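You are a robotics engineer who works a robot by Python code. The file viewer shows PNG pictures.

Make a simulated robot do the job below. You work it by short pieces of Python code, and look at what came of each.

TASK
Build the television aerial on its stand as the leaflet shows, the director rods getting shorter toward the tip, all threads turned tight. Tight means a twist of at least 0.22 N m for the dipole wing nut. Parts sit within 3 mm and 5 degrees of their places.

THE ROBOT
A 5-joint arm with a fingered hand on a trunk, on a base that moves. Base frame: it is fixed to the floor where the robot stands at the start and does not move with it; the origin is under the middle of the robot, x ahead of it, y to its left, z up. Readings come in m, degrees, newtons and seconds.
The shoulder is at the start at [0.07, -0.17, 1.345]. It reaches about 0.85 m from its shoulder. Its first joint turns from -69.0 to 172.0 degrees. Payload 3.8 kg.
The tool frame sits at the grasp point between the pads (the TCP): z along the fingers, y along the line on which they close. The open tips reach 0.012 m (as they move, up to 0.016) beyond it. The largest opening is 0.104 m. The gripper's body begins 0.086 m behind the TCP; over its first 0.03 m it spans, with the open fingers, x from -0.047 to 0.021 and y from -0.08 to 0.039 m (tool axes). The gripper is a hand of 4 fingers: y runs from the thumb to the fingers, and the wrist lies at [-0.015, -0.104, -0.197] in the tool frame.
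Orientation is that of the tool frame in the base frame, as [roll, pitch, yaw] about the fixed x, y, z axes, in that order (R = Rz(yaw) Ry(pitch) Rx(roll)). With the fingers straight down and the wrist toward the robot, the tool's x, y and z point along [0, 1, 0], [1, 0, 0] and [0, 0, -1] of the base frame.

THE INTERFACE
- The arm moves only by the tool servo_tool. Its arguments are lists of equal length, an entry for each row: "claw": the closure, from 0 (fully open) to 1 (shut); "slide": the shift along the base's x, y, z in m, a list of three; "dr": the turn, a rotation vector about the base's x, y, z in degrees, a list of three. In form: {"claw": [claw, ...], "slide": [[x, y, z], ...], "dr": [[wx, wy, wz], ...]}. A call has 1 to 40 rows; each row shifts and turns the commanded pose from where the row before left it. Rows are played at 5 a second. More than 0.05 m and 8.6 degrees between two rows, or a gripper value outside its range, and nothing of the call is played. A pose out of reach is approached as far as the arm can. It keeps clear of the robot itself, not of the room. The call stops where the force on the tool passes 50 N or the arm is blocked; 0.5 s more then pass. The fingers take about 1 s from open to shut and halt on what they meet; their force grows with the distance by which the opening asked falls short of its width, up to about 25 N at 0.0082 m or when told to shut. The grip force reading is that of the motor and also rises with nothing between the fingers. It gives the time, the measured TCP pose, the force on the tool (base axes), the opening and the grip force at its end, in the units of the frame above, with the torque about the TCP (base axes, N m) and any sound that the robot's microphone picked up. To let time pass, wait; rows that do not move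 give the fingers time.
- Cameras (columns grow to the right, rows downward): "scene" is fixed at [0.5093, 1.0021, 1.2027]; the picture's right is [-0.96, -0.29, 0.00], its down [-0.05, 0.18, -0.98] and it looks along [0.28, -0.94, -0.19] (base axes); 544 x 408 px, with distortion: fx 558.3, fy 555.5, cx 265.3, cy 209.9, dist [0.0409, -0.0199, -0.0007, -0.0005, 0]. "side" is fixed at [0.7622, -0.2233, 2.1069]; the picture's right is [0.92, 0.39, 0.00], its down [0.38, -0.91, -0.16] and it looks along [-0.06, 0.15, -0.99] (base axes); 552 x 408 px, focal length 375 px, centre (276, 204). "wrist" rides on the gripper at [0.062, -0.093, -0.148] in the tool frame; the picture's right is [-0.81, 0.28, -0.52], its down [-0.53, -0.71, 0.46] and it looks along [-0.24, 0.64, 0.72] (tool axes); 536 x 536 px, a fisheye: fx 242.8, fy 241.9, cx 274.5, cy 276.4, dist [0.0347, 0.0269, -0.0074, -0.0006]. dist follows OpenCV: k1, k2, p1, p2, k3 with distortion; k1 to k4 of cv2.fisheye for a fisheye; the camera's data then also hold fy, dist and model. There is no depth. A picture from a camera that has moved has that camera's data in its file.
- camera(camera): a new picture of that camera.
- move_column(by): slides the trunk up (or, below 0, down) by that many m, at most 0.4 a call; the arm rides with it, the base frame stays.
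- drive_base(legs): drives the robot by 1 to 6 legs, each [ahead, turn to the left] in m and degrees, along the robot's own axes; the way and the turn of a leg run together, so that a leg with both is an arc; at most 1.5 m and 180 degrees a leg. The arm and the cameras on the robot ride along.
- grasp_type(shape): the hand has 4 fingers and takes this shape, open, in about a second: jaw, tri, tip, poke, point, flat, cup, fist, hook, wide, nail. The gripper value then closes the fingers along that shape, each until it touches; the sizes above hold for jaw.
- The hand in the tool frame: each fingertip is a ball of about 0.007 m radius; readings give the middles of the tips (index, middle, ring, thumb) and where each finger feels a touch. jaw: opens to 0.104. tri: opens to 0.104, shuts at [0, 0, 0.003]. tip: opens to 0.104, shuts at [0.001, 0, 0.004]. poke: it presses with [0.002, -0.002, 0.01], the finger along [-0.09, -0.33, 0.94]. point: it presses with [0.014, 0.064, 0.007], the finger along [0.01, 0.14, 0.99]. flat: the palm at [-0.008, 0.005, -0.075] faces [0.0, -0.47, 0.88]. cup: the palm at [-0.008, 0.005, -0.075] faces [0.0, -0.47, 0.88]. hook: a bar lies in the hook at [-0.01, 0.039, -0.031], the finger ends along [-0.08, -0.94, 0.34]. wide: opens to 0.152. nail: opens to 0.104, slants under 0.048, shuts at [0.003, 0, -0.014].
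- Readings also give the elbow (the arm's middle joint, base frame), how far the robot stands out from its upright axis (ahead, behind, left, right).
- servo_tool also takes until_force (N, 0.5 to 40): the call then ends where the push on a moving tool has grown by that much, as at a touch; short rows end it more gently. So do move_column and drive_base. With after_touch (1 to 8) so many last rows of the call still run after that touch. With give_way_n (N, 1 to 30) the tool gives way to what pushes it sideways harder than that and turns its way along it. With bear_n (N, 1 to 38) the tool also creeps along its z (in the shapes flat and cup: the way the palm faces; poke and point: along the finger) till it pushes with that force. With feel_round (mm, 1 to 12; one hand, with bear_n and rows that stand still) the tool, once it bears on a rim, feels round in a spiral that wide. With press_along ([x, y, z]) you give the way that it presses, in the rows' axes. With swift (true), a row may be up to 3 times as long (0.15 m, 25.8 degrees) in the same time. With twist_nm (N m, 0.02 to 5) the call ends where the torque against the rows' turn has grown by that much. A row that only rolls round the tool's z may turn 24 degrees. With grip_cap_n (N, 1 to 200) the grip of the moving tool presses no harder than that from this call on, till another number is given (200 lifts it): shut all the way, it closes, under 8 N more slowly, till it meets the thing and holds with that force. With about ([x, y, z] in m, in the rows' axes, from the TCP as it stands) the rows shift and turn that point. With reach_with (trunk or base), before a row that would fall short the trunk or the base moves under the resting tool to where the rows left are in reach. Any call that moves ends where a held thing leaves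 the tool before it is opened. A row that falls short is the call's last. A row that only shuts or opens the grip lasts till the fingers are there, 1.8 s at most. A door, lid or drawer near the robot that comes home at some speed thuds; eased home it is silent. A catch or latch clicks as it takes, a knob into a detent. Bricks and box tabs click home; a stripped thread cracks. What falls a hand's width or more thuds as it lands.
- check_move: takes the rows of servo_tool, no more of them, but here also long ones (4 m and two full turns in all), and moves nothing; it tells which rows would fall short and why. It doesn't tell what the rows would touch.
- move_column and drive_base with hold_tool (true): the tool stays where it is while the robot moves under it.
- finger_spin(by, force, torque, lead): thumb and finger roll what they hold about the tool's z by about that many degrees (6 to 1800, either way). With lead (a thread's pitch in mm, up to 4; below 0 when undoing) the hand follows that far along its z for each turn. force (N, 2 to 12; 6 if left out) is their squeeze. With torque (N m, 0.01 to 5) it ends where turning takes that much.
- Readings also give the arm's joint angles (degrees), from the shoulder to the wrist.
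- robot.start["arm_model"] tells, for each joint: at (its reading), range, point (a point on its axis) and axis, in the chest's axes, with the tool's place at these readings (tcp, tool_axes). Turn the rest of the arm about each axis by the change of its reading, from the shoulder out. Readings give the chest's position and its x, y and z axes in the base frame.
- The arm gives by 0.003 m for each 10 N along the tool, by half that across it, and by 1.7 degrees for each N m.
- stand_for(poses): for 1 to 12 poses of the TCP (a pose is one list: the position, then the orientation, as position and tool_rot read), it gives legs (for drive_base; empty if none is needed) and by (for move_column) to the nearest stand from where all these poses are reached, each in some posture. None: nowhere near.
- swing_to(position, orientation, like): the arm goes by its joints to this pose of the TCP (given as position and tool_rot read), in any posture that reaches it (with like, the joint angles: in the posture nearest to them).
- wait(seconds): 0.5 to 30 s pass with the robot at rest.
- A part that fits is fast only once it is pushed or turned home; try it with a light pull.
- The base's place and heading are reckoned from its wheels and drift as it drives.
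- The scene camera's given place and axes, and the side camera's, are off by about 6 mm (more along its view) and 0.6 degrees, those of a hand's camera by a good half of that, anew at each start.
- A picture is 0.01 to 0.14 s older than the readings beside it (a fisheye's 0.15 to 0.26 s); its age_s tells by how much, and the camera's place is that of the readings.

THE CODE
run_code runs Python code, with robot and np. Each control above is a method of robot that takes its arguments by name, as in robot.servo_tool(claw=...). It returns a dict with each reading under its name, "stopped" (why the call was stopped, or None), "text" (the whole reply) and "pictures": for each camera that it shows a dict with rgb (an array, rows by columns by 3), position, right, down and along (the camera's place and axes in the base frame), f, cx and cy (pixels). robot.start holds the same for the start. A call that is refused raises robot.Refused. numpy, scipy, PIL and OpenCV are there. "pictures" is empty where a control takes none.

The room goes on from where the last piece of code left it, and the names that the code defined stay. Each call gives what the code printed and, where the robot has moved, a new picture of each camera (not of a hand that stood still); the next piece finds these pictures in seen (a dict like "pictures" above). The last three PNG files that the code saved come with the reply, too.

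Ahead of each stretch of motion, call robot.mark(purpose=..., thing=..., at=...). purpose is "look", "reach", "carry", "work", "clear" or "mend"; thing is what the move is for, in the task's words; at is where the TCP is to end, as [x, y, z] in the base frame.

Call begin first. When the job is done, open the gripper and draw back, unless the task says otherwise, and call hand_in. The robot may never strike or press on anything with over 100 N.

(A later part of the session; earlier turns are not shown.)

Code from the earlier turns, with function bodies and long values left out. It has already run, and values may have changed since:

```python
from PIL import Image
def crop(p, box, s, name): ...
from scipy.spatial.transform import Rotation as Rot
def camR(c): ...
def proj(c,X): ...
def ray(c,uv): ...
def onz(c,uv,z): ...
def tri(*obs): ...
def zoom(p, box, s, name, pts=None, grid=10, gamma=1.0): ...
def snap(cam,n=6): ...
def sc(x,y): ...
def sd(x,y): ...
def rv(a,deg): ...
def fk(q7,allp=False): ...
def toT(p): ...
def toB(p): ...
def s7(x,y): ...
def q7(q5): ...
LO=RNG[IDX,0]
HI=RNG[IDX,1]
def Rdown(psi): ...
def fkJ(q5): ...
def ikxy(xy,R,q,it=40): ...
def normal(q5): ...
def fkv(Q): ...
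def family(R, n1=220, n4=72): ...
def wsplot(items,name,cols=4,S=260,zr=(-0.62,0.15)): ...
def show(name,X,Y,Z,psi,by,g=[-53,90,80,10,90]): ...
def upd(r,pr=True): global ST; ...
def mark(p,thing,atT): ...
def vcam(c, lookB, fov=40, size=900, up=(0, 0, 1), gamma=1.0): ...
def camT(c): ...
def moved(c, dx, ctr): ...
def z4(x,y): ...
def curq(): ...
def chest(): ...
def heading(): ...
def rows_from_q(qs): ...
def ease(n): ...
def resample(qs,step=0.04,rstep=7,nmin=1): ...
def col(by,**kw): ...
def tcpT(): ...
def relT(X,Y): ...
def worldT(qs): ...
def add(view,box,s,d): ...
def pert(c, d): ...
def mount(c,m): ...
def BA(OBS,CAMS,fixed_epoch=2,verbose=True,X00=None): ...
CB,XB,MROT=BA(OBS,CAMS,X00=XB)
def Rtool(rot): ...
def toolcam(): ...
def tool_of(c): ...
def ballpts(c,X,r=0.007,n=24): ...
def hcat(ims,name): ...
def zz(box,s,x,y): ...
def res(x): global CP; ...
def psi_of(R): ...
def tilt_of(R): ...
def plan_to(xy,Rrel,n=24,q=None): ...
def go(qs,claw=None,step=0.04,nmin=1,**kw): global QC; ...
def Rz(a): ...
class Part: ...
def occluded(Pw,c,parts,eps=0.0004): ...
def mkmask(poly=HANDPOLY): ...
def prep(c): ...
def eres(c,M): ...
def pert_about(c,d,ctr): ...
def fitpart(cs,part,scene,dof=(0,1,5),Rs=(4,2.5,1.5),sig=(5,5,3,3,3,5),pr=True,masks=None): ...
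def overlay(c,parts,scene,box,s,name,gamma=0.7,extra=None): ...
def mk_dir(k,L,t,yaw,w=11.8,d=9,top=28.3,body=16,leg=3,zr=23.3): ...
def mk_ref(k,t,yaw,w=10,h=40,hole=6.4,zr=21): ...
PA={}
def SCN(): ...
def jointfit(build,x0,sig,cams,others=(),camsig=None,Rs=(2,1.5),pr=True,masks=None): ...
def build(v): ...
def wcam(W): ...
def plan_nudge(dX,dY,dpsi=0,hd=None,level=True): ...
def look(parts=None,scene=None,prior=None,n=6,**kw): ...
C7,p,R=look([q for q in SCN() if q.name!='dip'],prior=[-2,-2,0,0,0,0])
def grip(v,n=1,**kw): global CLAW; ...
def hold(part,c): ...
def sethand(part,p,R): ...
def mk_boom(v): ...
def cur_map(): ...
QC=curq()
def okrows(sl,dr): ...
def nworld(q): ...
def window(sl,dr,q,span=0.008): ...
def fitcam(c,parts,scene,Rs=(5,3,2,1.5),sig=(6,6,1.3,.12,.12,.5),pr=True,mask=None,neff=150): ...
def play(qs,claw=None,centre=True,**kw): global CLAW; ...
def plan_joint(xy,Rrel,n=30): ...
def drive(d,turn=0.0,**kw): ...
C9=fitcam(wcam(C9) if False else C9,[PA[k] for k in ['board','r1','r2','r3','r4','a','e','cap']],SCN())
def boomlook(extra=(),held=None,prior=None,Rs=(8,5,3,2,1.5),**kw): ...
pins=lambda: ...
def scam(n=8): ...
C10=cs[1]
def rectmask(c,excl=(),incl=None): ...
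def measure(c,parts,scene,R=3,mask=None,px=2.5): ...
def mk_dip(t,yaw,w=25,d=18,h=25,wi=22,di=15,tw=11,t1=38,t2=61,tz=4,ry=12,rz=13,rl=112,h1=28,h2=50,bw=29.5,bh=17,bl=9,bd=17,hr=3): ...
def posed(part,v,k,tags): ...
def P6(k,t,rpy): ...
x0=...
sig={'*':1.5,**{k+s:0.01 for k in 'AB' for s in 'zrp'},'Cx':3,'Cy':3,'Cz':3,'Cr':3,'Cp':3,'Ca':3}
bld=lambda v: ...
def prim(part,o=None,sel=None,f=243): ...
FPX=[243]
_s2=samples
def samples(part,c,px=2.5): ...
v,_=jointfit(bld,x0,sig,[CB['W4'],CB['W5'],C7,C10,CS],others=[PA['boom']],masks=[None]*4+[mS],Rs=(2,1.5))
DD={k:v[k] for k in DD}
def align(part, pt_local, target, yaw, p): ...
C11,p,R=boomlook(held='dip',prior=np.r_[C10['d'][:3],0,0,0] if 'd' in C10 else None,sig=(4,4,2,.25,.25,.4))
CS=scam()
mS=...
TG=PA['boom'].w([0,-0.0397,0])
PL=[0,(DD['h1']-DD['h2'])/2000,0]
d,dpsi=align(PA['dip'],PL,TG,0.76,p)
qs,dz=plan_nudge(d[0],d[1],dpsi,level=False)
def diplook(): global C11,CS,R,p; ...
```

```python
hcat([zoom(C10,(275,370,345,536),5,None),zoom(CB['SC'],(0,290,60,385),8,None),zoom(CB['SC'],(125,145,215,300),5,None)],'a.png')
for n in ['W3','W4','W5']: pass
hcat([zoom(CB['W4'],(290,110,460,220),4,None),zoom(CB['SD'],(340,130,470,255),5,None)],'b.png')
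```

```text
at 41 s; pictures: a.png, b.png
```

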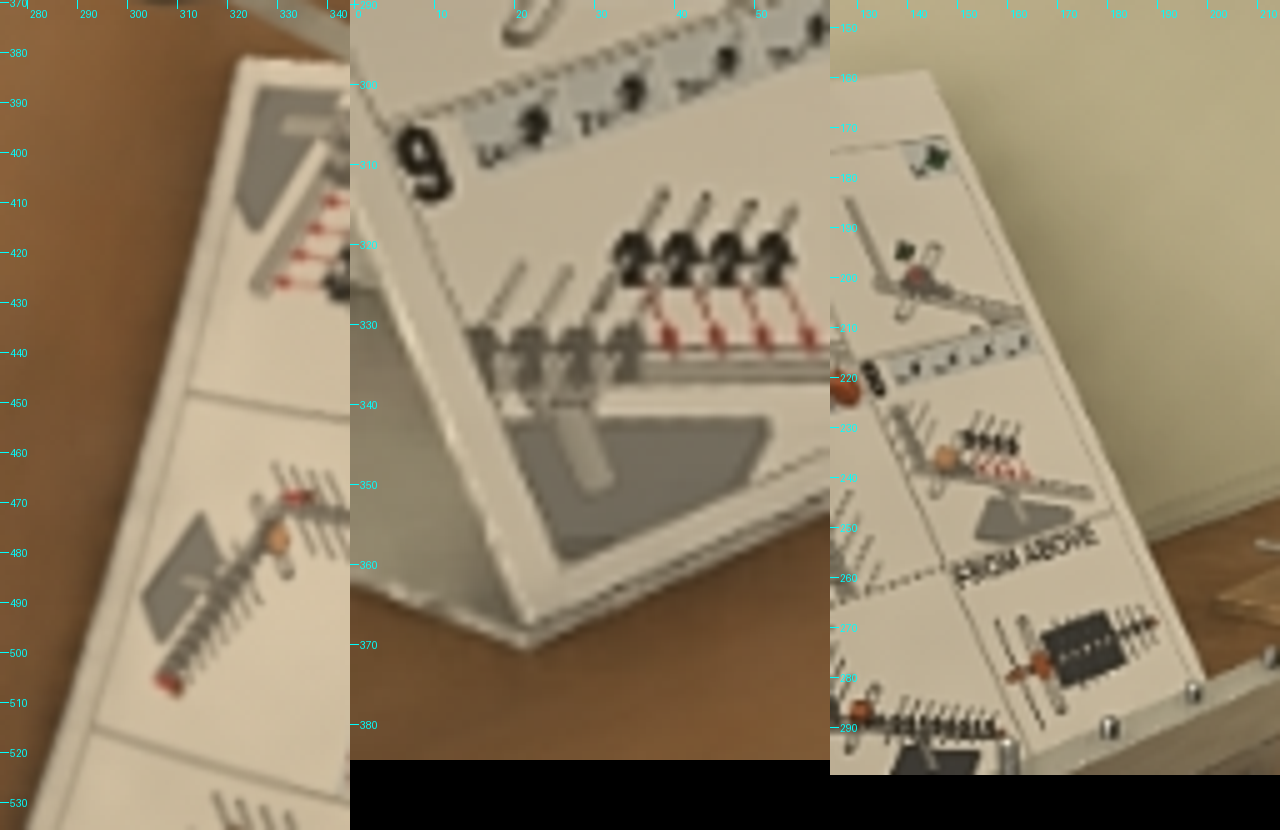

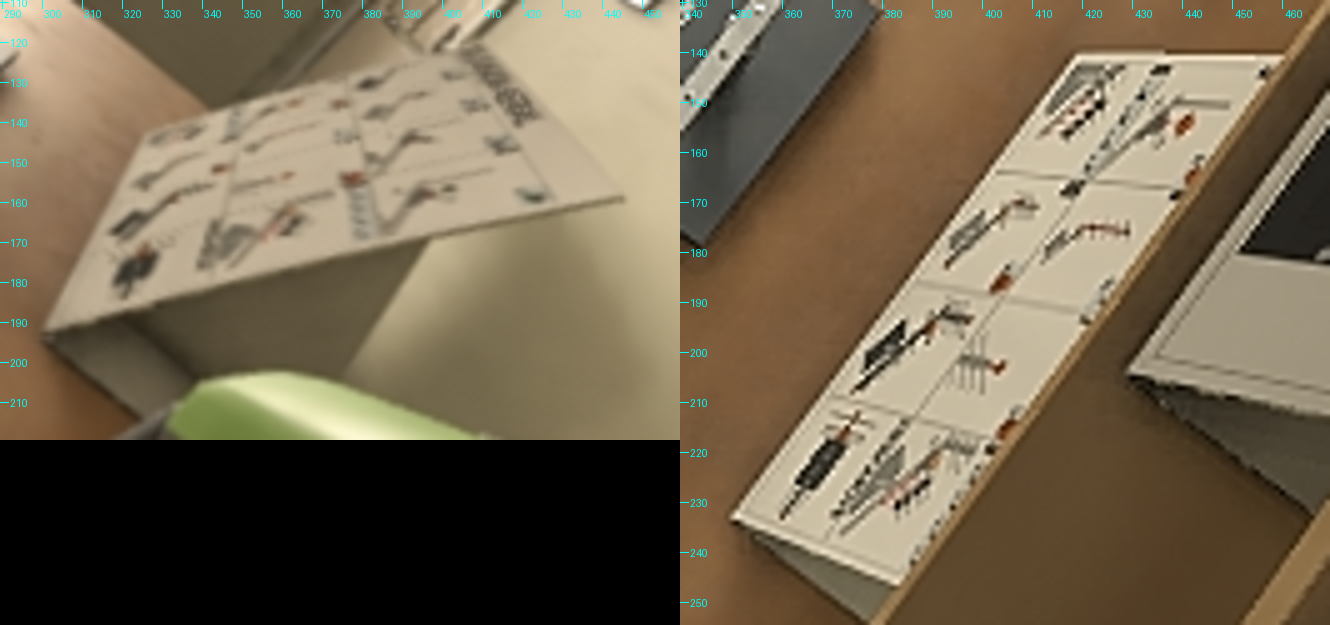

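```python
LA,e=tri((C10,zz((275,370),5,237,58)),(CB['SC'],zz((0,290),8,530-350,628)),(CB['SD'],zz((340,130),5,1076-680,54))); print(LA,e)
LB,e=tri((CB['W4'],zz((290,110),4,43,330)),(CB['SD'],zz((340,130),5,730-680,517))); print(LB,e)
LC,e=tri((CB['W4'],zz((290,110),4,625,198)),(CB['SC'],zz((125,145),5,930-830,70))); print(LC,e)
def mk_lm(v):
    A=np.array([v['ax'],v['ay'],v['az']]); B=np.array([v['bx'],v['by'],v['az']]); U=np.array([v['ux'],v['uy'],v['uz']])
    tz=v['tz']
    return [Part('leaf',(0,0,0),0,segs=[np.r_[A,(A+B)/2],np.r_[(A+B)/2,B],np.r_[A,A+U],np.r_[B,B+U]]),
            Part('table',(0,0,0),0,segs=[(v['t0']+(v['t1']-v['t0'])*a/5,-600+300*a,tz,v['t0']+(v['t1']-v['t0'])*(a+1)/5,-300+300*a,tz) for a in range(5)]+[(v['t1'],v['ty'],tz,900,v['ty2'],tz)])]
VL=dict(zip(['ax','ay','az'],LA*1000)); VL.update(bx=LB[0]*1000,by=LB[1]*1000,**dict(zip(['ux','uy','uz'],(LC-LB)*1000)),tz=829.3,t0=548,t1=528,ty=907,ty2=912)
VL,_=jointfit(mk_lm,VL,{'*':5,'tz':0.5},[C10,CB['W1'],CB['W3'],CB['W4'],CB['SC']],others=SCN(),Rs=(6,3,1.5))
for q in mk_lm(VL): PA[q.name]=q
def score(c,ps,mask=None):
    M=measure(c,ps,SCN(),1.5,mask); e=np.concatenate([((proj(c,m['part'].w(m['P']))-m['uv'])*m['n']).sum(1) for m in M if len(m['P'])]); w=np.concatenate([m['w'] for m in M if len(m['P'])])
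    return (w*np.exp(-.5*(e/0.4)**2)).sum()/sum(m['ntot'] for m in M)
def locate(names,held=None,starts=None,W=None,sig=(6,6,2,.3,.3,.5),mask=None):
    W=W or snap('wrist',6); c0=prep(wcam(W)); ps=[PA[k] for k in names]; best=None
    for st,Rs in starts or [(LASTD,(8,5,3,1.5)),(LASTD,(3,2,1.5)),(np.zeros(6),(10,6,3,1.5))]:
        c=pert_about(c0,np.array(st,float),tool_of(c0)[0])
        if held: sethand(PA[held],*tool_of(c))
        c=fitcam(c,ps,SCN(),Rs=Rs,sig=sig,pr=False,mask=mask); s=score(c,ps,mask); c['d']=c['d']+st
        if best is None or s>best[0]: best=(s,c)
    s,c=best; p,R=tool_of(c); LASTD[:]=c['d']; c['W']=W
    if held: sethand(PA[held],p,R)
    print('score %.2f'%s,'d',np.round(c['d'],2),'TCP map',np.round(p*1000,1),'psi %.2f'%psi_of(R),'tilt',np.round(tilt_of(R),2)); return c,p,R
LASTD=np.array([2,-3,0,0,-.3,0.])
BOOMLM=['boom','stand','leaf','table']
C11,p,R=locate(BOOMLM,held='dip')
overlay(C11,[PA[k] for k in BOOMLM],SCN(),(0,130,500,536),2.5,'b.png')
```

```text
[0.9207 0.6476 0.8303] [array([0.3, 0.3]), array([-0.1,  0.2]), array([-0.1, -0.1])]
[0.9257 0.2271 0.8339] [array([0.5, 0.4]), array([-0.3, -0.3])]
[1.0765 0.2292 1.09  ] [array([-0.1,  0.1]), array([-0. , -0.1])]
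{'ax': 919.96, 'ay': 648.31, 'az': 831.68, 'bx': 925.76, 'by': 228.28, 'ux': 149.04, 'uy': 2.43, 'uz': 256.89, 'tz': 827.95, 't0': 545.96, 't1': 527.93, 'ty': 907.59, 'ty2': 914.09} n 1213 med 0.16
score 0.83 d [ 6.26 -4.95 -1.82  0.1  -0.5  -0.61] TCP map [727.3 613.3 981.3] psi 92.04 tilt [ 0.31 -0.18]
at 41 s; pictures: b.png
```

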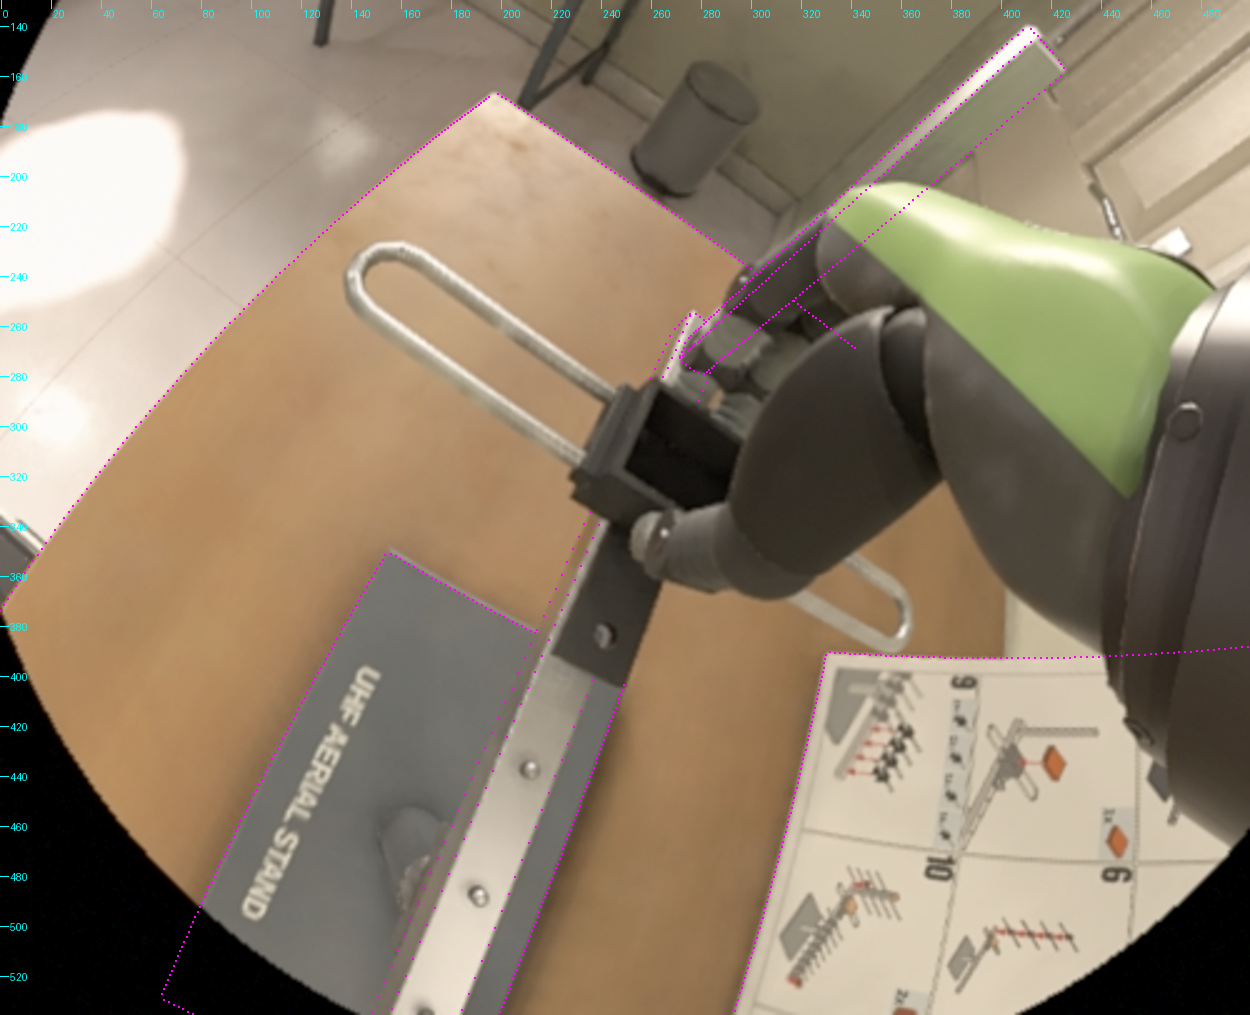

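```python
def diplook(new=True):
    global C11,p,R,CS
    if new: C11,p,R=locate(BOOMLM,held='dip'); CS=scam()
    fitpart([C11,CS],PA['dip'],SCN(),dof=range(6),Rs=(4,2.5,1.5),sig=(2,2,2,2,2,2),masks=[None,mS]); hold(PA['dip'],C11)
    print('holes in boom frame',np.round(PA['boom'].l(PA['dip'].w(np.array([[0,DD['h1'],0],[0,-DD['h2'],0]])*1e-3))*1000,2))
    hcat([overlay(CS,[PA['boom'],PA['dip']],SCN(),(100,270,180,330),10,None,extra=proj(CS,pins())),overlay(C11,[PA['boom'],PA['stand'],PA['dip']],SCN(),(205,360,265,445),8,None,gamma=0.5,extra=proj(C11,PA['boom'].w([[0,-0.0789,0.013],[0,-0.1204,0.0032]])))],'a.png')
diplook(False)
```

```text
fit [-0.08 -0.62  1.09  0.08 -0.33 -0.19] dip t=[728.3 612.  962. ] rpy=[-0.95  2.96  0.04] n 631 / 661 med 0.19 in 0.80
in hand [-0.8 -1.3 19.4] [-0.77  3.26 -1.99]
holes in boom frame [[ -0.05  -1.19  17.2 ]
 [ -0.97 -80.15  18.52]]
at 41 s; pictures: a.png
```

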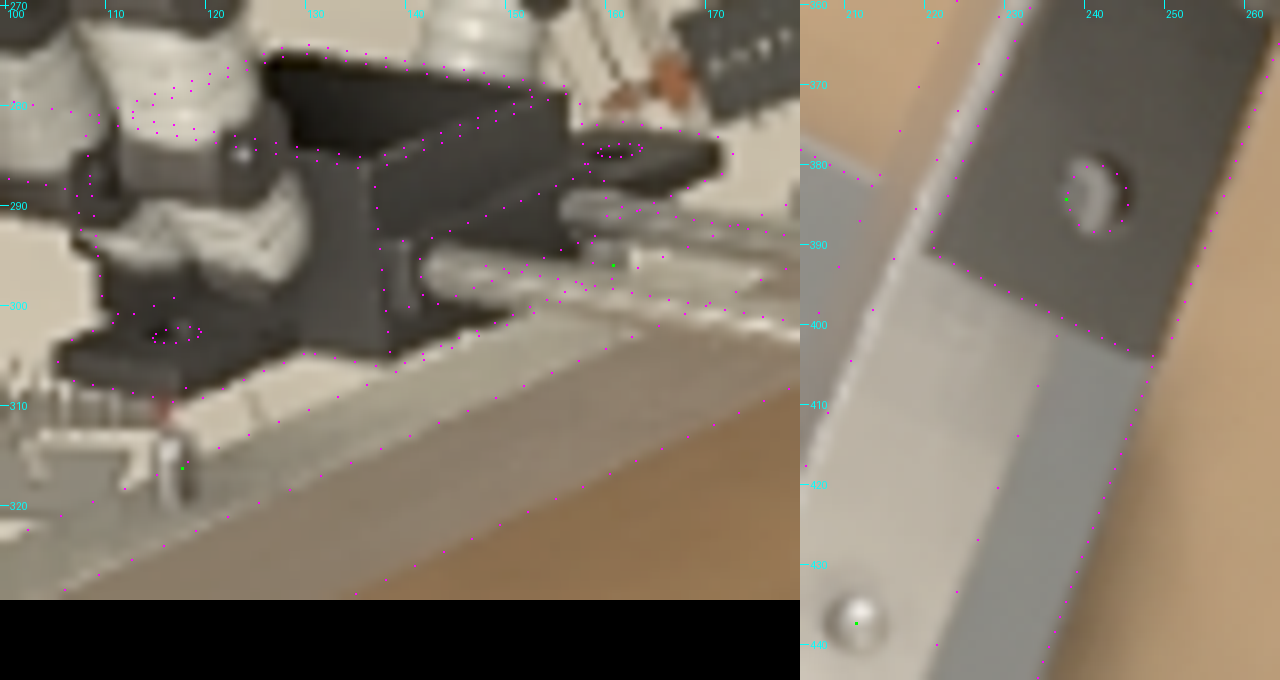

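```python
def plan_delta(dp,dR):
    # dp: TCP shift in map (z ignored), dR: rotation in map frame
    H=Rz(heading()); p0,R0=fk(q7(QC)); d=H.T@np.array(dp); return plan_to(p0[:2]+d[:2],H.T@dR@H@R0,n=8)
def align6(part,pt,target,Rt,p,gain=1.0):
    dR=Rot.from_rotvec(gain*Rot.from_matrix(Rt@part.R.T).as_rotvec()).as_matrix(); w2=p+dR@(part.w(pt)-p); d=np.array(target)-w2
    print('align d',np.round(d*1000,2),'rot',np.round(np.degrees(Rot.from_matrix(dR).as_rotvec()),2)); return d,dR
d,dR=align6(PA['dip'],PL,TG,Rz(0.76),p,0.8)
qs,dz=plan_delta(d,dR); print(qs[-1]-QC,dz)
go(qs,nmin=3)
diplook()
```

```text
align d [ -0.41   0.7  -17.76] rot [ 0.78 -2.36  0.55]
[ 0.3453 -0.3389  1.6707 -3.2669 -2.2205] -0.0005758879991077381
t 41.6 stop: None | T [0.7256 0.6205 0.9775] rot [179.4, 2.3, 168.5] F [-0.5, 0.0, -0.6] tq [0.01, 0.01, 0.0] gap 0.0308 gf 15.8
score 0.82 d [ 5.38 -6.34 -1.69 -0.31  0.27 -0.47] TCP map [726.8 615.1 982.1] psi 93.07 tilt [2.05 0.38]
fit [ 0.11  0.05 -0.3  -0.2  -0.09 -0.11] dip t=[728.5 614.  962.5] rpy=[-0.64  1.12  0.98] n 643 / 664 med 0.16 in 0.81
in hand [-0.9 -1.3 19.7] [-0.98  3.18 -2.1 ]
holes in boom frame [[ -0.19   0.78  17.87]
 [  0.13 -78.18  18.75]]
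at 42 s; pictures: scene, wrist, side, a.png
```

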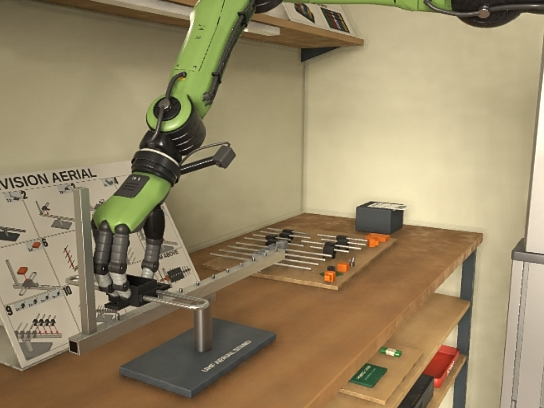

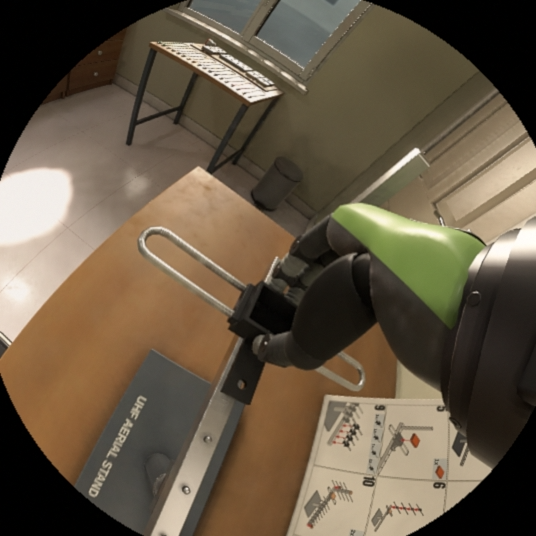

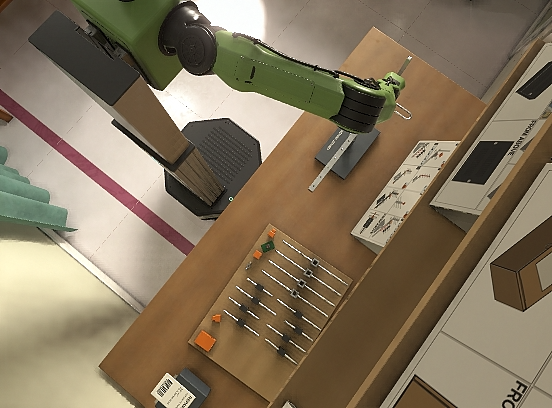

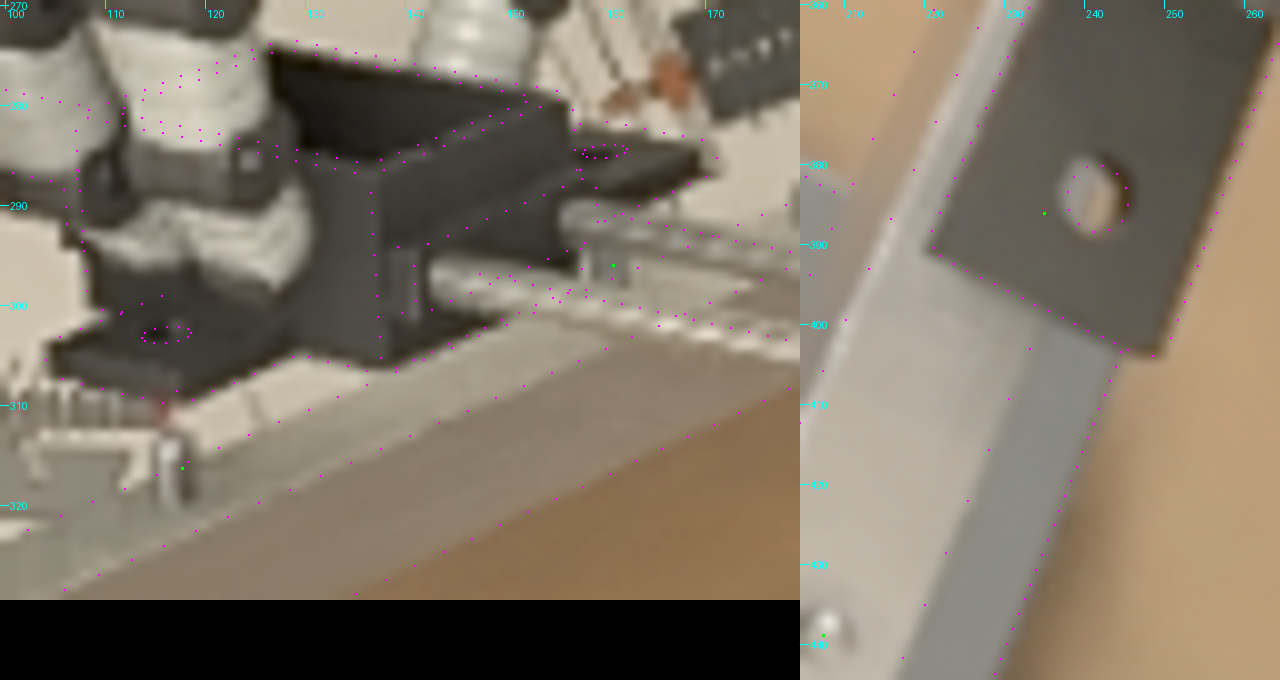

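```python
mark('carry','dipole',[0.727,0.620,0.958])
r=col(-0.020,until_force=5); print(r['text'])
if r['stopped']: QC=curq()
mS=rectmask(CS,[[(90,200),(125,200),(126,296),(132,306),(129,315),(108,312),(92,294)],[(140,200),(165,200),(157,291),(142,291)]])
diplook()
```

```text
t 43.1 stop: the force on the tool changed by as much as was asked; the commanded pose is now the measured one | T [0.7262 0.6228 0.9685] rot [179.5, 2.2, 168.5] F [0.2, -1.0, 1.2] tq [-0.07, -0.02, -0.03] gap 0.0312 gf 15.9
clock: 43.1
position: [0.8637, 0.4115, 0.9685]
tool_rot: [179.5, 2.2, 168.5]
contact_force: [0.2, -1.0, 1.2]
ft_torque: [-0.07, -0.02, -0.03]
finger_gap: 0.0312
gripper_force: 15.9
shape: tri
fingertips: [[0.0075, 0.0212, 0.0026], [-0.0088, 0.0213, 0.0039], [-0.0259, -0.0044, -0.0664], [-0.0012, -0.0234, 0.0033]]
touch: [[0.008, 0.0169, 0.0031], [-0.0089, 0.0175, 0.004], -, [-0.0008, -0.0189, 0.0036]]
joint angles: [-52.4, 104.3, 0.0, 92.9, 0.0, -3.0, 100.7]
elbow: [0.7912, 0.1386, 1.3872]
trunk travel left (down, up): [-0.813, 0.127]
robot x, y, heading: [0.2659, 0.1105, 75.6]
stands out: [0.497, 0.272, 0.309, 0.58]
chest position: [0.2694, 0.1119, 1.3613]
chest axes: [[0.2488, 0.9686, -0.0005], [-0.9686, 0.2488, 0.0007], [0.0009, 0.0003, 1.0]]
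stopped: the force on the tool changed by as much as was asked; the commanded pose is now the measured one
score 0.80 d [ 3.1  -5.18 -0.   -0.07 -0.51 -0.08] TCP map [726.  616.6 974.3] psi 93.44 tilt [2.78 0.59]
fit [ 0.65 -0.07  0.35 -1.83  0.21  2.15] dip t=[728.6 615.5 955. ] rpy=[-2.28  0.67  3.47] n 604 / 631 med 0.17 in 0.80
in hand [-1.6 -1.4 19.4] [-2.7   3.48  0.03]
holes in boom frame [[ -1.32   2.29   9.6 ]
 [  2.45 -76.53  12.74]]
at 43 s; pictures: scene, wrist, side, a.png
```

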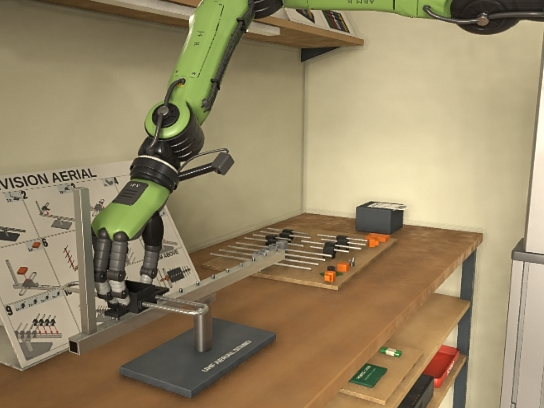

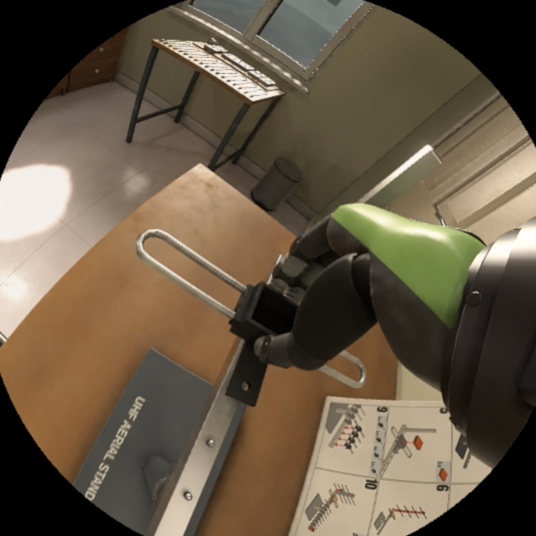

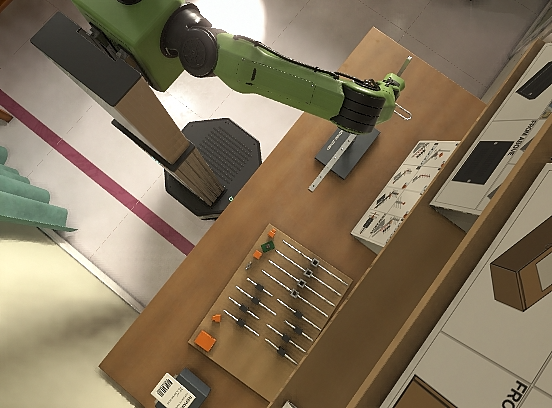

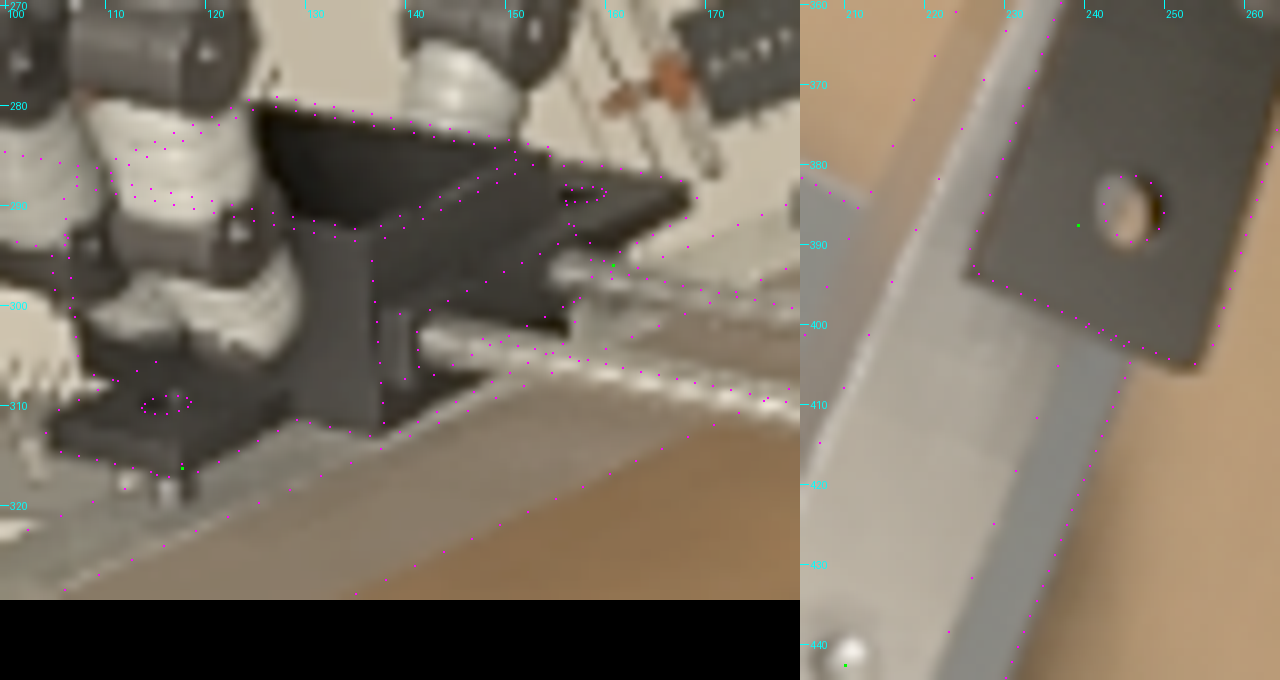

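```python
d,dpsi=align(PA['dip'],PL,TG,0.76,p)
qs,dz=plan_delta(d,Rz(dpsi)); print(qs[-1]-QC,dz)
mark('work','dipole',[0.726,0.620,0.966])
r=go(qs,nmin=6); print(r['text'])
diplook()
```

```text
align d [  0.04  -2.44 -11.17] dpsi -2.71
[-0.4546 -0.094   1.0725 -2.7817  2.0634] -0.003387039323198837
t 44.5 stop: None | T [0.7259 0.6179 0.9639] rot [179.4, 2.4, 165.7] F [0.6, 0.0, -1.1] tq [0.04, -0.02, 0.03] gap 0.0313 gf 15.8
clock: 44.5
position: [0.8621, 0.4068, 0.9639]
tool_rot: [179.4, 2.4, 165.7]
contact_force: [0.6, 0.0, -1.1]
ft_torque: [0.04, -0.02, 0.03]
finger_gap: 0.0313
gripper_force: 15.8
shape: tri
fingertips: [[0.0075, 0.0212, 0.0026], [-0.0088, 0.0213, 0.0039], [-0.0259, -0.0044, -0.0664], [-0.0004, -0.024, 0.0028]]
touch: [[0.0086, 0.0168, 0.0028], [-0.0089, 0.0171, 0.0034], -, [-0.0002, -0.0187, 0.0035]]
joint angles: [-52.9, 104.3, 0.0, 94.2, 0.0, -6.1, 102.7]
elbow: [0.7897, 0.1375, 1.389]
joints allow a turn about the tool's z of: [0.0, 0.0]
trunk travel left (down, up): [-0.813, 0.127]
robot x, y, heading: [0.2659, 0.1105, 75.6]
stands out: [0.494, 0.272, 0.309, 0.577]
chest position: [0.2696, 0.1108, 1.3607]
chest axes: [[0.2488, 0.9685, -0.0002], [-0.9685, 0.2488, 0.0004], [0.0004, 0.0001, 1.0]]
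score 0.81 d [ 5.65 -4.5  -0.39  0.02 -0.48  0.29] TCP map [726.7 614.2 970.2] psi 91.12 tilt [2.91 0.51]
fit [-0.39 -0.31  0.5   0.34 -0.65 -1.32] dip t=[729.  612.7 951.4] rpy=[-1.91 -0.1  -0.16] n 609 / 628 med 0.18 in 0.81
in hand [-1.2 -1.7 18.9] [-2.43  2.81 -1.28]
holes in boom frame [[  0.78  -0.45   6.12]
 [ -0.48 -79.38   8.76]]
at 45 s; pictures: scene, wrist, side, a.png
```

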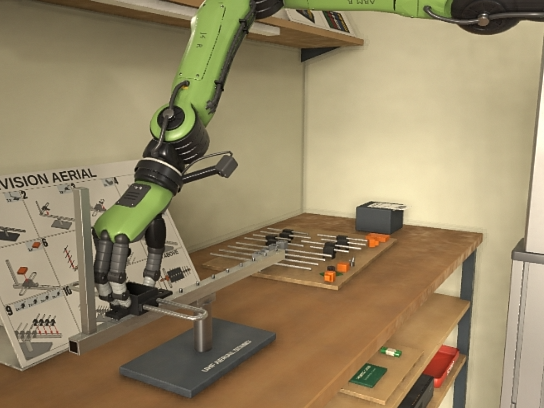

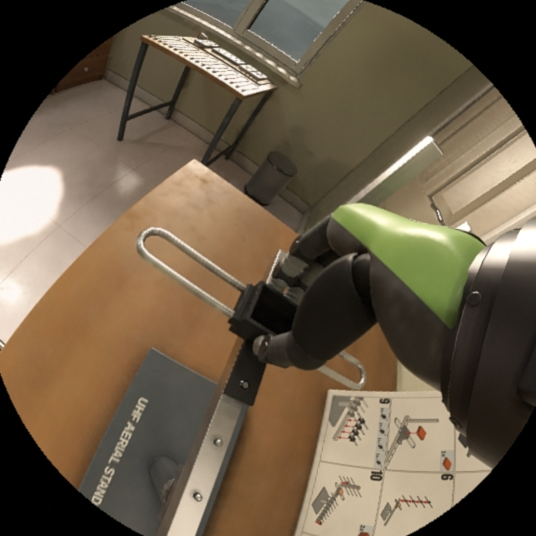

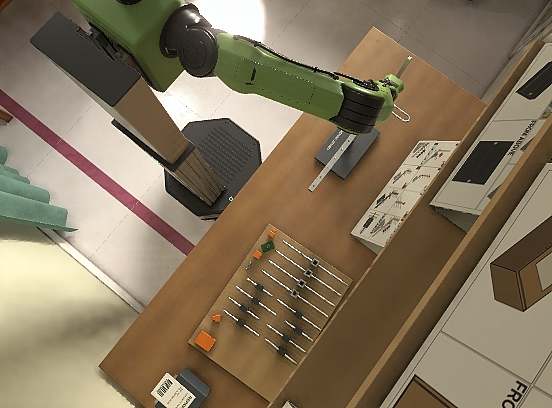

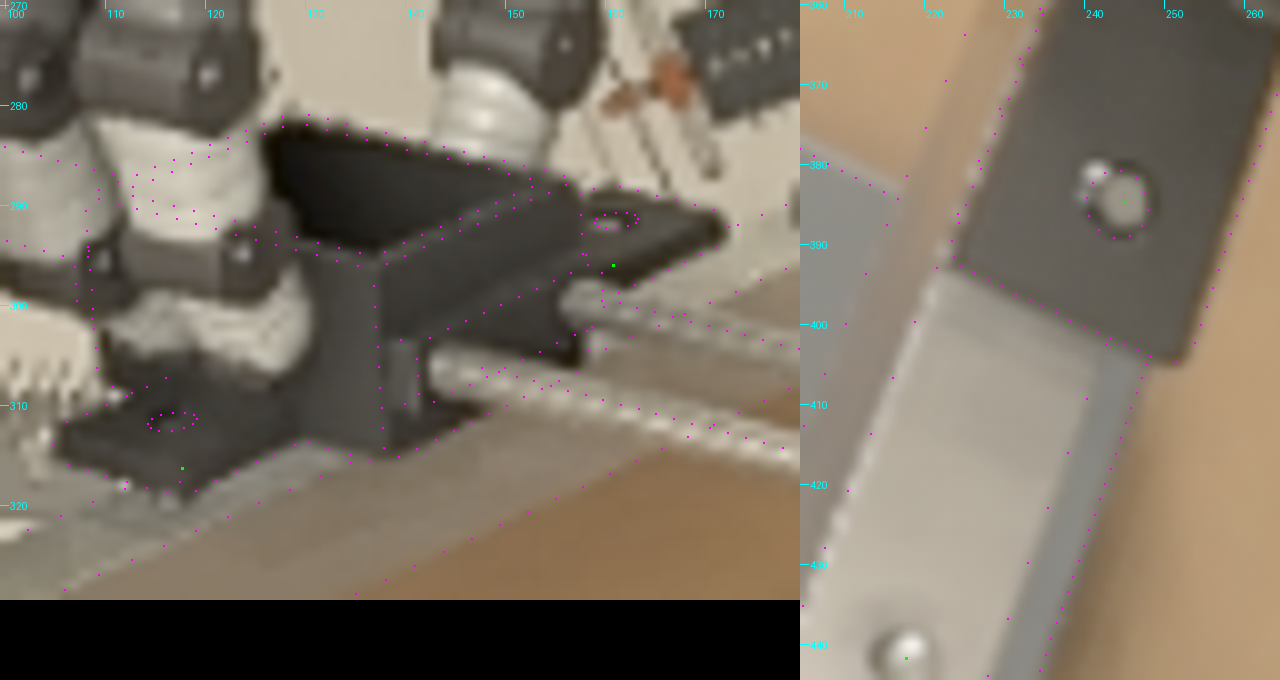

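```python
mark('carry','dipole',[0.726,0.619,0.956])
r=col(-0.012,until_force=10); print(r['text'])
if r['stopped']: QC=curq()
mS=rectmask(CS,[[(90,200),(125,200),(126,300),(132,310),(129,318),(108,315),(92,298)],[(140,200),(165,200),(157,294),(142,294)]])
diplook()
```

```text
t 46.1 stop: the force on the tool changed by as much as was asked; the commanded pose is now the measured one | T [0.7262 0.6202 0.9577] rot [179.4, 2.4, 165.8] F [-1.3, -1.3, 3.0] tq [0.0, 0.02, 0.05] gap 0.0311 gf 15.8
clock: 46.1
position: [0.863, 0.409, 0.9577]
tool_rot: [179.4, 2.4, 165.8]
contact_force: [-1.3, -1.3, 3.0]
ft_torque: [0.0, 0.02, 0.05]
finger_gap: 0.0311
gripper_force: 15.8
shape: tri
fingertips: [[0.0075, 0.0212, 0.0026], [-0.0088, 0.0213, 0.0039], [-0.0259, -0.0044, -0.0664], [-0.0005, -0.0255, 0.0026]]
touch: [[0.0079, 0.0161, 0.0037], [-0.0087, 0.0155, 0.0024], -, [-0.0006, -0.0197, 0.0033]]
joint angles: [-52.8, 104.6, 0.0, 93.9, 0.0, -5.7, 103.1]
elbow: [0.7892, 0.1393, 1.3765]
trunk travel left (down, up): [-0.802, 0.138]
robot x, y, heading: [0.2659, 0.1105, 75.6]
stands out: [0.495, 0.272, 0.309, 0.577]
chest position: [0.2698, 0.111, 1.3498]
chest axes: [[0.2489, 0.9685, 0.0005], [-0.9685, 0.2489, -0.0001], [-0.0002, -0.0005, 1.0]]
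stopped: the force on the tool changed by as much as was asked; the commanded pose is now the measured one
score 0.79 d [ 5.09 -5.39 -0.46  0.14 -0.57 -0.11] TCP map [725.9 615.5 962.4] psi 90.75 tilt [2.93 0.67]
fit [ 0.38 -0.27  0.83  1.48 -0.32  0.93] dip t=[728.5 613.7 944.4] rpy=[-0.26 -0.43  0.39] n 650 / 668 med 0.17 in 0.80
in hand [-1.7 -2.  18.1] [-0.91  2.5  -0.35]
holes in boom frame [[  0.1    0.56  -0.  ]
 [ -0.41 -78.41   0.36]]
at 46 s; pictures: scene, wrist, side, a.png
```

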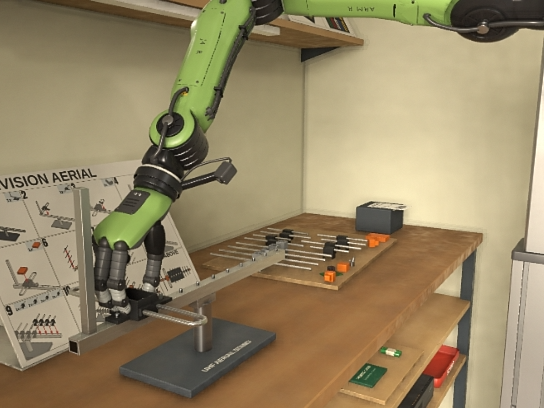

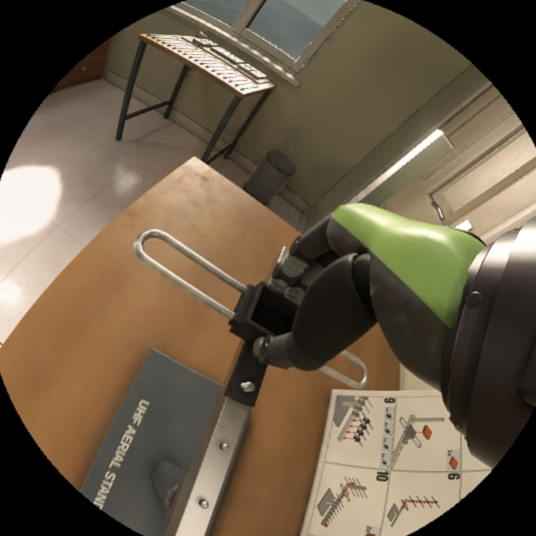

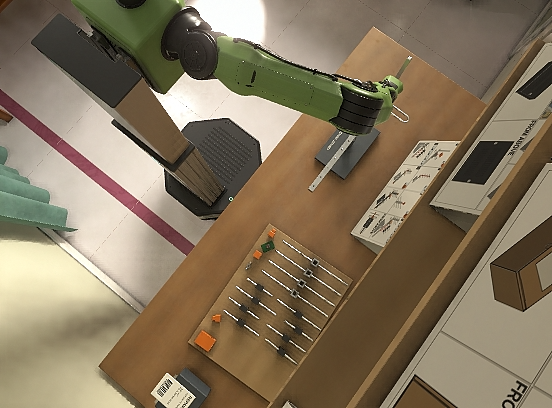

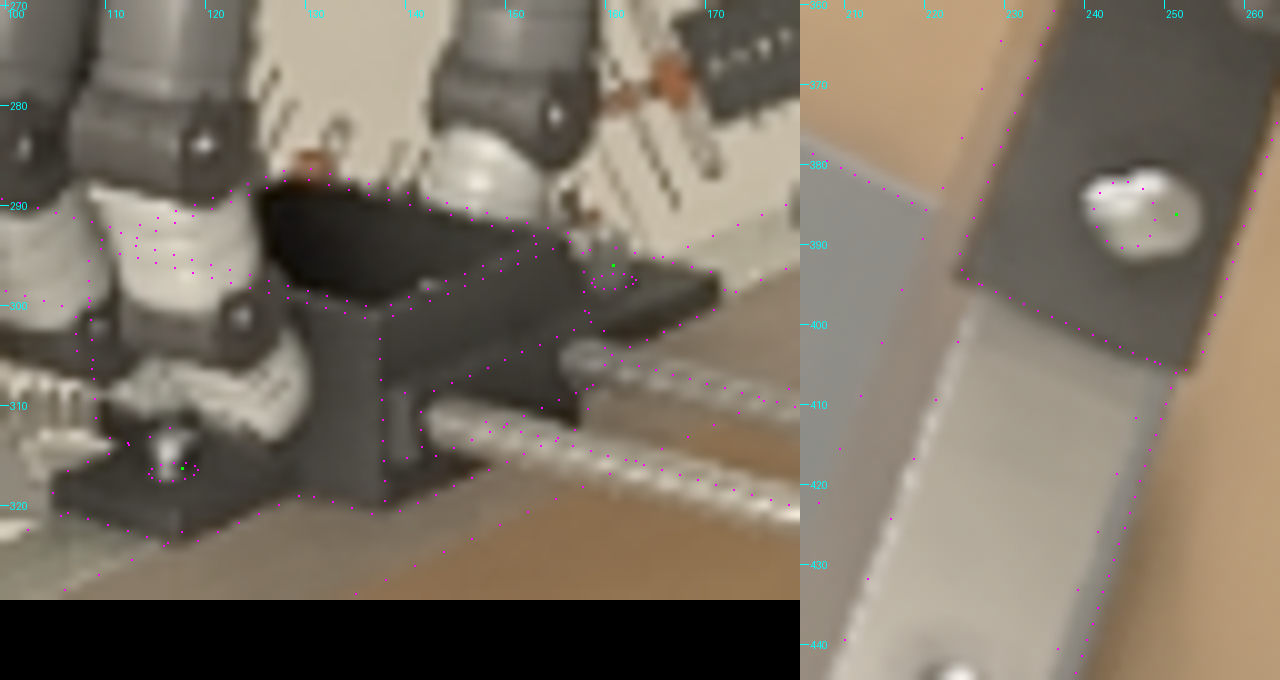

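```python
N0=np.array([0.7235,-0.0724,0.845])
ims=[]
for c in [CB['W3'],C9,CB['W4'],CB['W2'],CB['W5'],CB['SC']]:
    D=np.linalg.norm(N0-c['position']); top=abs((N0-c['position'])[2])/D>0.9
    v=vcam(c,N0,np.degrees(0.06/D),420,up=(0,1,0) if top else (0,0,1),gamma=0.8); ims.append(v)
NV=ims
im=Image.new('RGB',(1260,840))
for i,v in enumerate(ims): im.paste(Image.fromarray(v['rgb']),((i%3)*420,(i//3)*420))
im.save('a.png')
for v in ims: print(np.round(v['along'],2))
```

```text
[-0.21 -0.15 -0.97]
[ 0.12 -0.19 -0.98]
[-0.46  0.5  -0.73]
[ 0.68 -0.17 -0.72]
[-0.34  0.77 -0.54]
[ 0.37 -0.88 -0.28]
at 46 s; pictures: a.png
```

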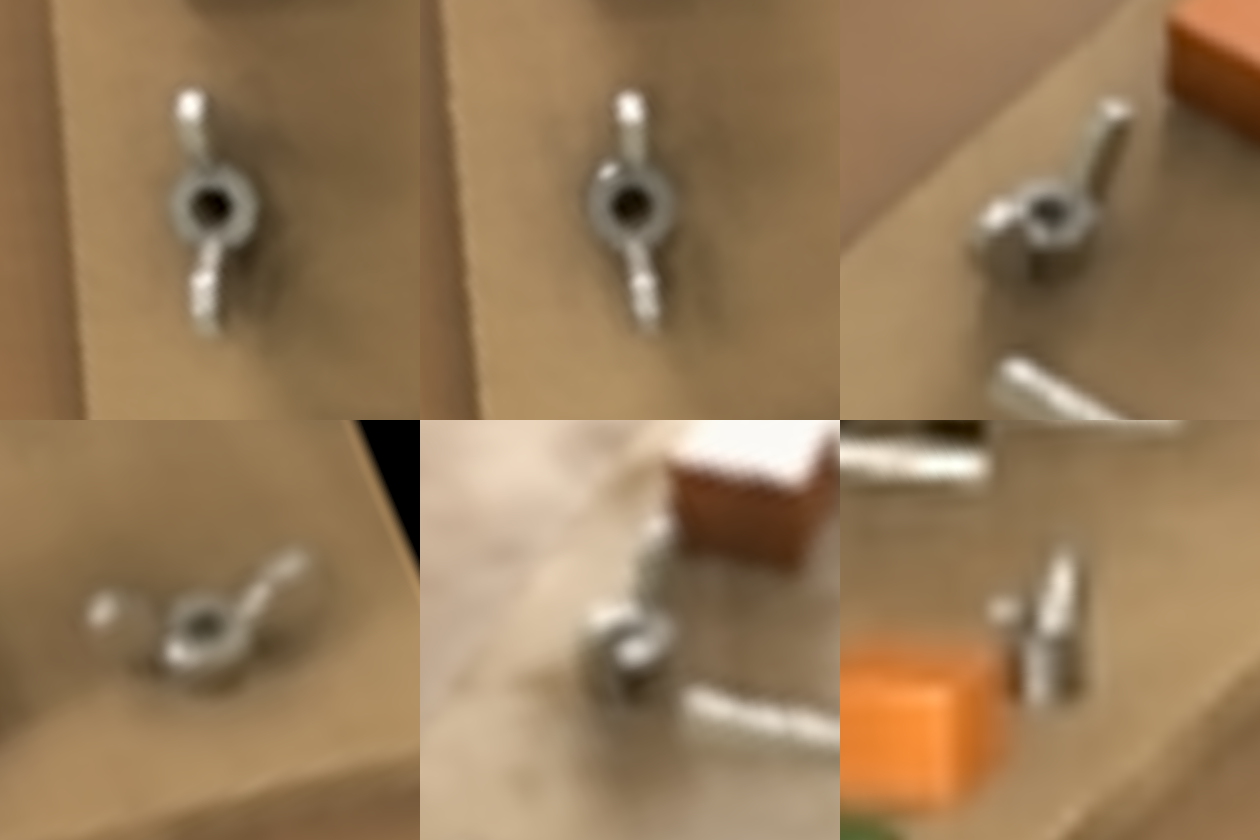

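```python
def zprofile(xy,psis,q0=None):
    q,z=ikxy(xy,Rdown(0),[-53,100,90,0,100] if q0 is None else q0); out={0:(q,z)}
    for sg in (1,-1):
        qq=q
        for a in np.arange(5,181,5)*sg:
            if qq is None: break
            qq,zz_=ikxy(xy,Rdown(a),qq)
            if qq is None or (qq<LO).any() or (qq>HI).any(): break
            out[a]=(qq,zz_)
    return out
for y in (-0.495,-0.55,-0.6):
  for x in (0.3,0.34,0.37,0.39,0.41,0.43,0.45,0.48,0.52):
    o=zprofile((x,y),None)
    print(x,y,'range',min(o),max(o),'z0 %.3f'%o[0][1],[int(round((o[a][1]-o[0][1])*1000)) if a in o else None for a in range(-60,131,15)])
o=zprofile((0.41,-0.495),None)
for a in sorted(o):
    if a%15==0: print(a,np.round(o[a][0],1),np.round(normal(o[a][0]),2))
```

```text
0.3 -0.495 range -45 65 z0 -0.496 [None, 32, 8, -3, 0, 11, 26, 42, 58, None, None, None, None]
0.34 -0.495 range -40 75 z0 -0.466 [None, None, 12, 1, 0, 8, 22, 39, 56, 70, None, None, None]
0.37 -0.495 range -35 85 z0 -0.444 [None, None, 4, 1, 0, 7, 21, 39, 59, 75, None, None, None]
0.39 -0.495 range -30 90 z0 -0.429 [None, None, -4, -1, 0, 8, 22, 42, 63, 82, 92, None, None]
0.41 -0.495 range -30 95 z0 -0.413 [None, None, -15, -4, 0, 9, 25, 47, 71, 93, 106, None, None]
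0.43 -0.495 range -25 100 z0 -0.398 [None, None, None, -8, 0, 11, 29, 53, 82, 109, 127, None, None]
0.45 -0.495 range -25 110 z0 -0.383 [None, None, None, -12, 0, 14, 35, 63, 97, 134, 162, 163, None]
0.48 -0.495 range -25 75 z0 -0.359 [None, None, None, -21, 0, 20, 47, 85, 137, 240, None, None, None]
0.52 -0.495 range -20 50 z0 -0.324 [None, None, None, -35, 0, 33, 76, 148, None, None, None, None, None]
0.3 -0.55 range -45 65 z0 -0.488 [None, 13, -4, -8, 0, 16, 36, 58, 78, None, None, None, None]
0.34 -0.55 range -40 75 z0 -0.459 [None, None, -1, -5, 0, 14, 34, 57, 81, 100, None, None, None]
0.37 -0.55 range -35 85 z0 -0.437 [None, None, -6, -6, 0, 14, 35, 61, 88, 111, None, None, None]
0.39 -0.55 range -35 90 z0 -0.421 [None, None, -13, -7, 0, 15, 37, 65, 95, 123, 140, None, None]
0.41 -0.55 range -30 95 z0 -0.405 [None, None, -20, -10, 0, 16, 41, 72, 107, 142, 168, None, None]
0.43 -0.55 range -30 85 z0 -0.389 [None, None, -30, -13, 0, 19, 46, 81, 125, 176, None, None, None]
0.45 -0.55 range -30 70 z0 -0.372 [None, None, -41, -17, 0, 22, 53, 95, 154, None, None, None, None]
0.48 -0.55 range -25 50 z0 -0.344 [None, None, None, -24, 0, 29, 69, 132, None, None, None, None, None]
0.52 -0.55 range -20 35 z0 -0.303 [None, None, None, -38, 0, 44, 115, None, None, None, None, None, None]
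0.3 -0.6 range -45 65 z0 -0.469 [None, -6, -14, -13, 0, 21, 47, 76, 105, None, None, None, None]
0.34 -0.6 range -40 75 z0 -0.441 [None, None, -14, -12, 0, 21, 49, 81, 115, 145, None, None, None]
0.37 -0.6 range -40 90 z0 -0.418 [None, None, -19, -13, 0, 22, 52, 89, 131, 176, 227, None, None]
0.39 -0.6 range -35 75 z0 -0.402 [None, None, -24, -14, 0, 23, 56, 98, 150, 234, None, None, None]
0.41 -0.6 range -35 60 z0 -0.385 [None, None, -31, -17, 0, 26, 62, 111, 185, None, None, None, None]
0.43 -0.6 range -30 55 z0 -0.367 [None, None, -39, -20, 0, 29, 70, 132, None, None, None, None, None]
0.45 -0.6 range -30 45 z0 -0.348 [None, None, -49, -24, 0, 33, 83, 175, None, None, None, None, None]
0.48 -0.6 range -25 35 z0 -0.316 [None, None, None, -32, 0, 43, 118, None, None, None, None, None, None]
0.52 -0.6 range -25 20 z0 -0.265 [None, None, None, -48, 0, 73, None, None, None, None, None, None, None]
-30 [-64.4 112.4 102.  -31.  138.4] [ 0.19  0.   -0.98  0.   -0.25  0.09]
-15 [-56.  103.   99.7 -18.8 115.2] [-0.51 -0.05  0.86  0.01  0.08 -0.01]
0 [-53.   99.7  94.8  -4.8  99.7] [ 0.6  -0.02 -0.8   0.02 -0.02  0.02]
15 [-52.3 100.1  89.2   9.9  88.2] [ 0.64 -0.11 -0.76  0.07  0.    0.04]
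30 [-52.8 102.8  83.6  24.4  78.7] [-0.67  0.2   0.72 -0.11 -0.01 -0.05]
45 [-53.8 106.7  77.8  38.5  69.9] [-0.69  0.27  0.67 -0.15 -0.03 -0.06]
60 [-55.5 111.4  72.1  51.9  61.1] [-0.73  0.33  0.6  -0.18 -0.04 -0.06]
75 [-58.2 116.4  66.3  64.1  51.6] [-0.76  0.36  0.54 -0.2  -0.06 -0.04]
90 [-62.5 121.5  60.6  74.4  40.9] [-0.79  0.38  0.49 -0.22 -0.07 -0.01]
at 46 s; pictures: none, as the robot has not moved
```

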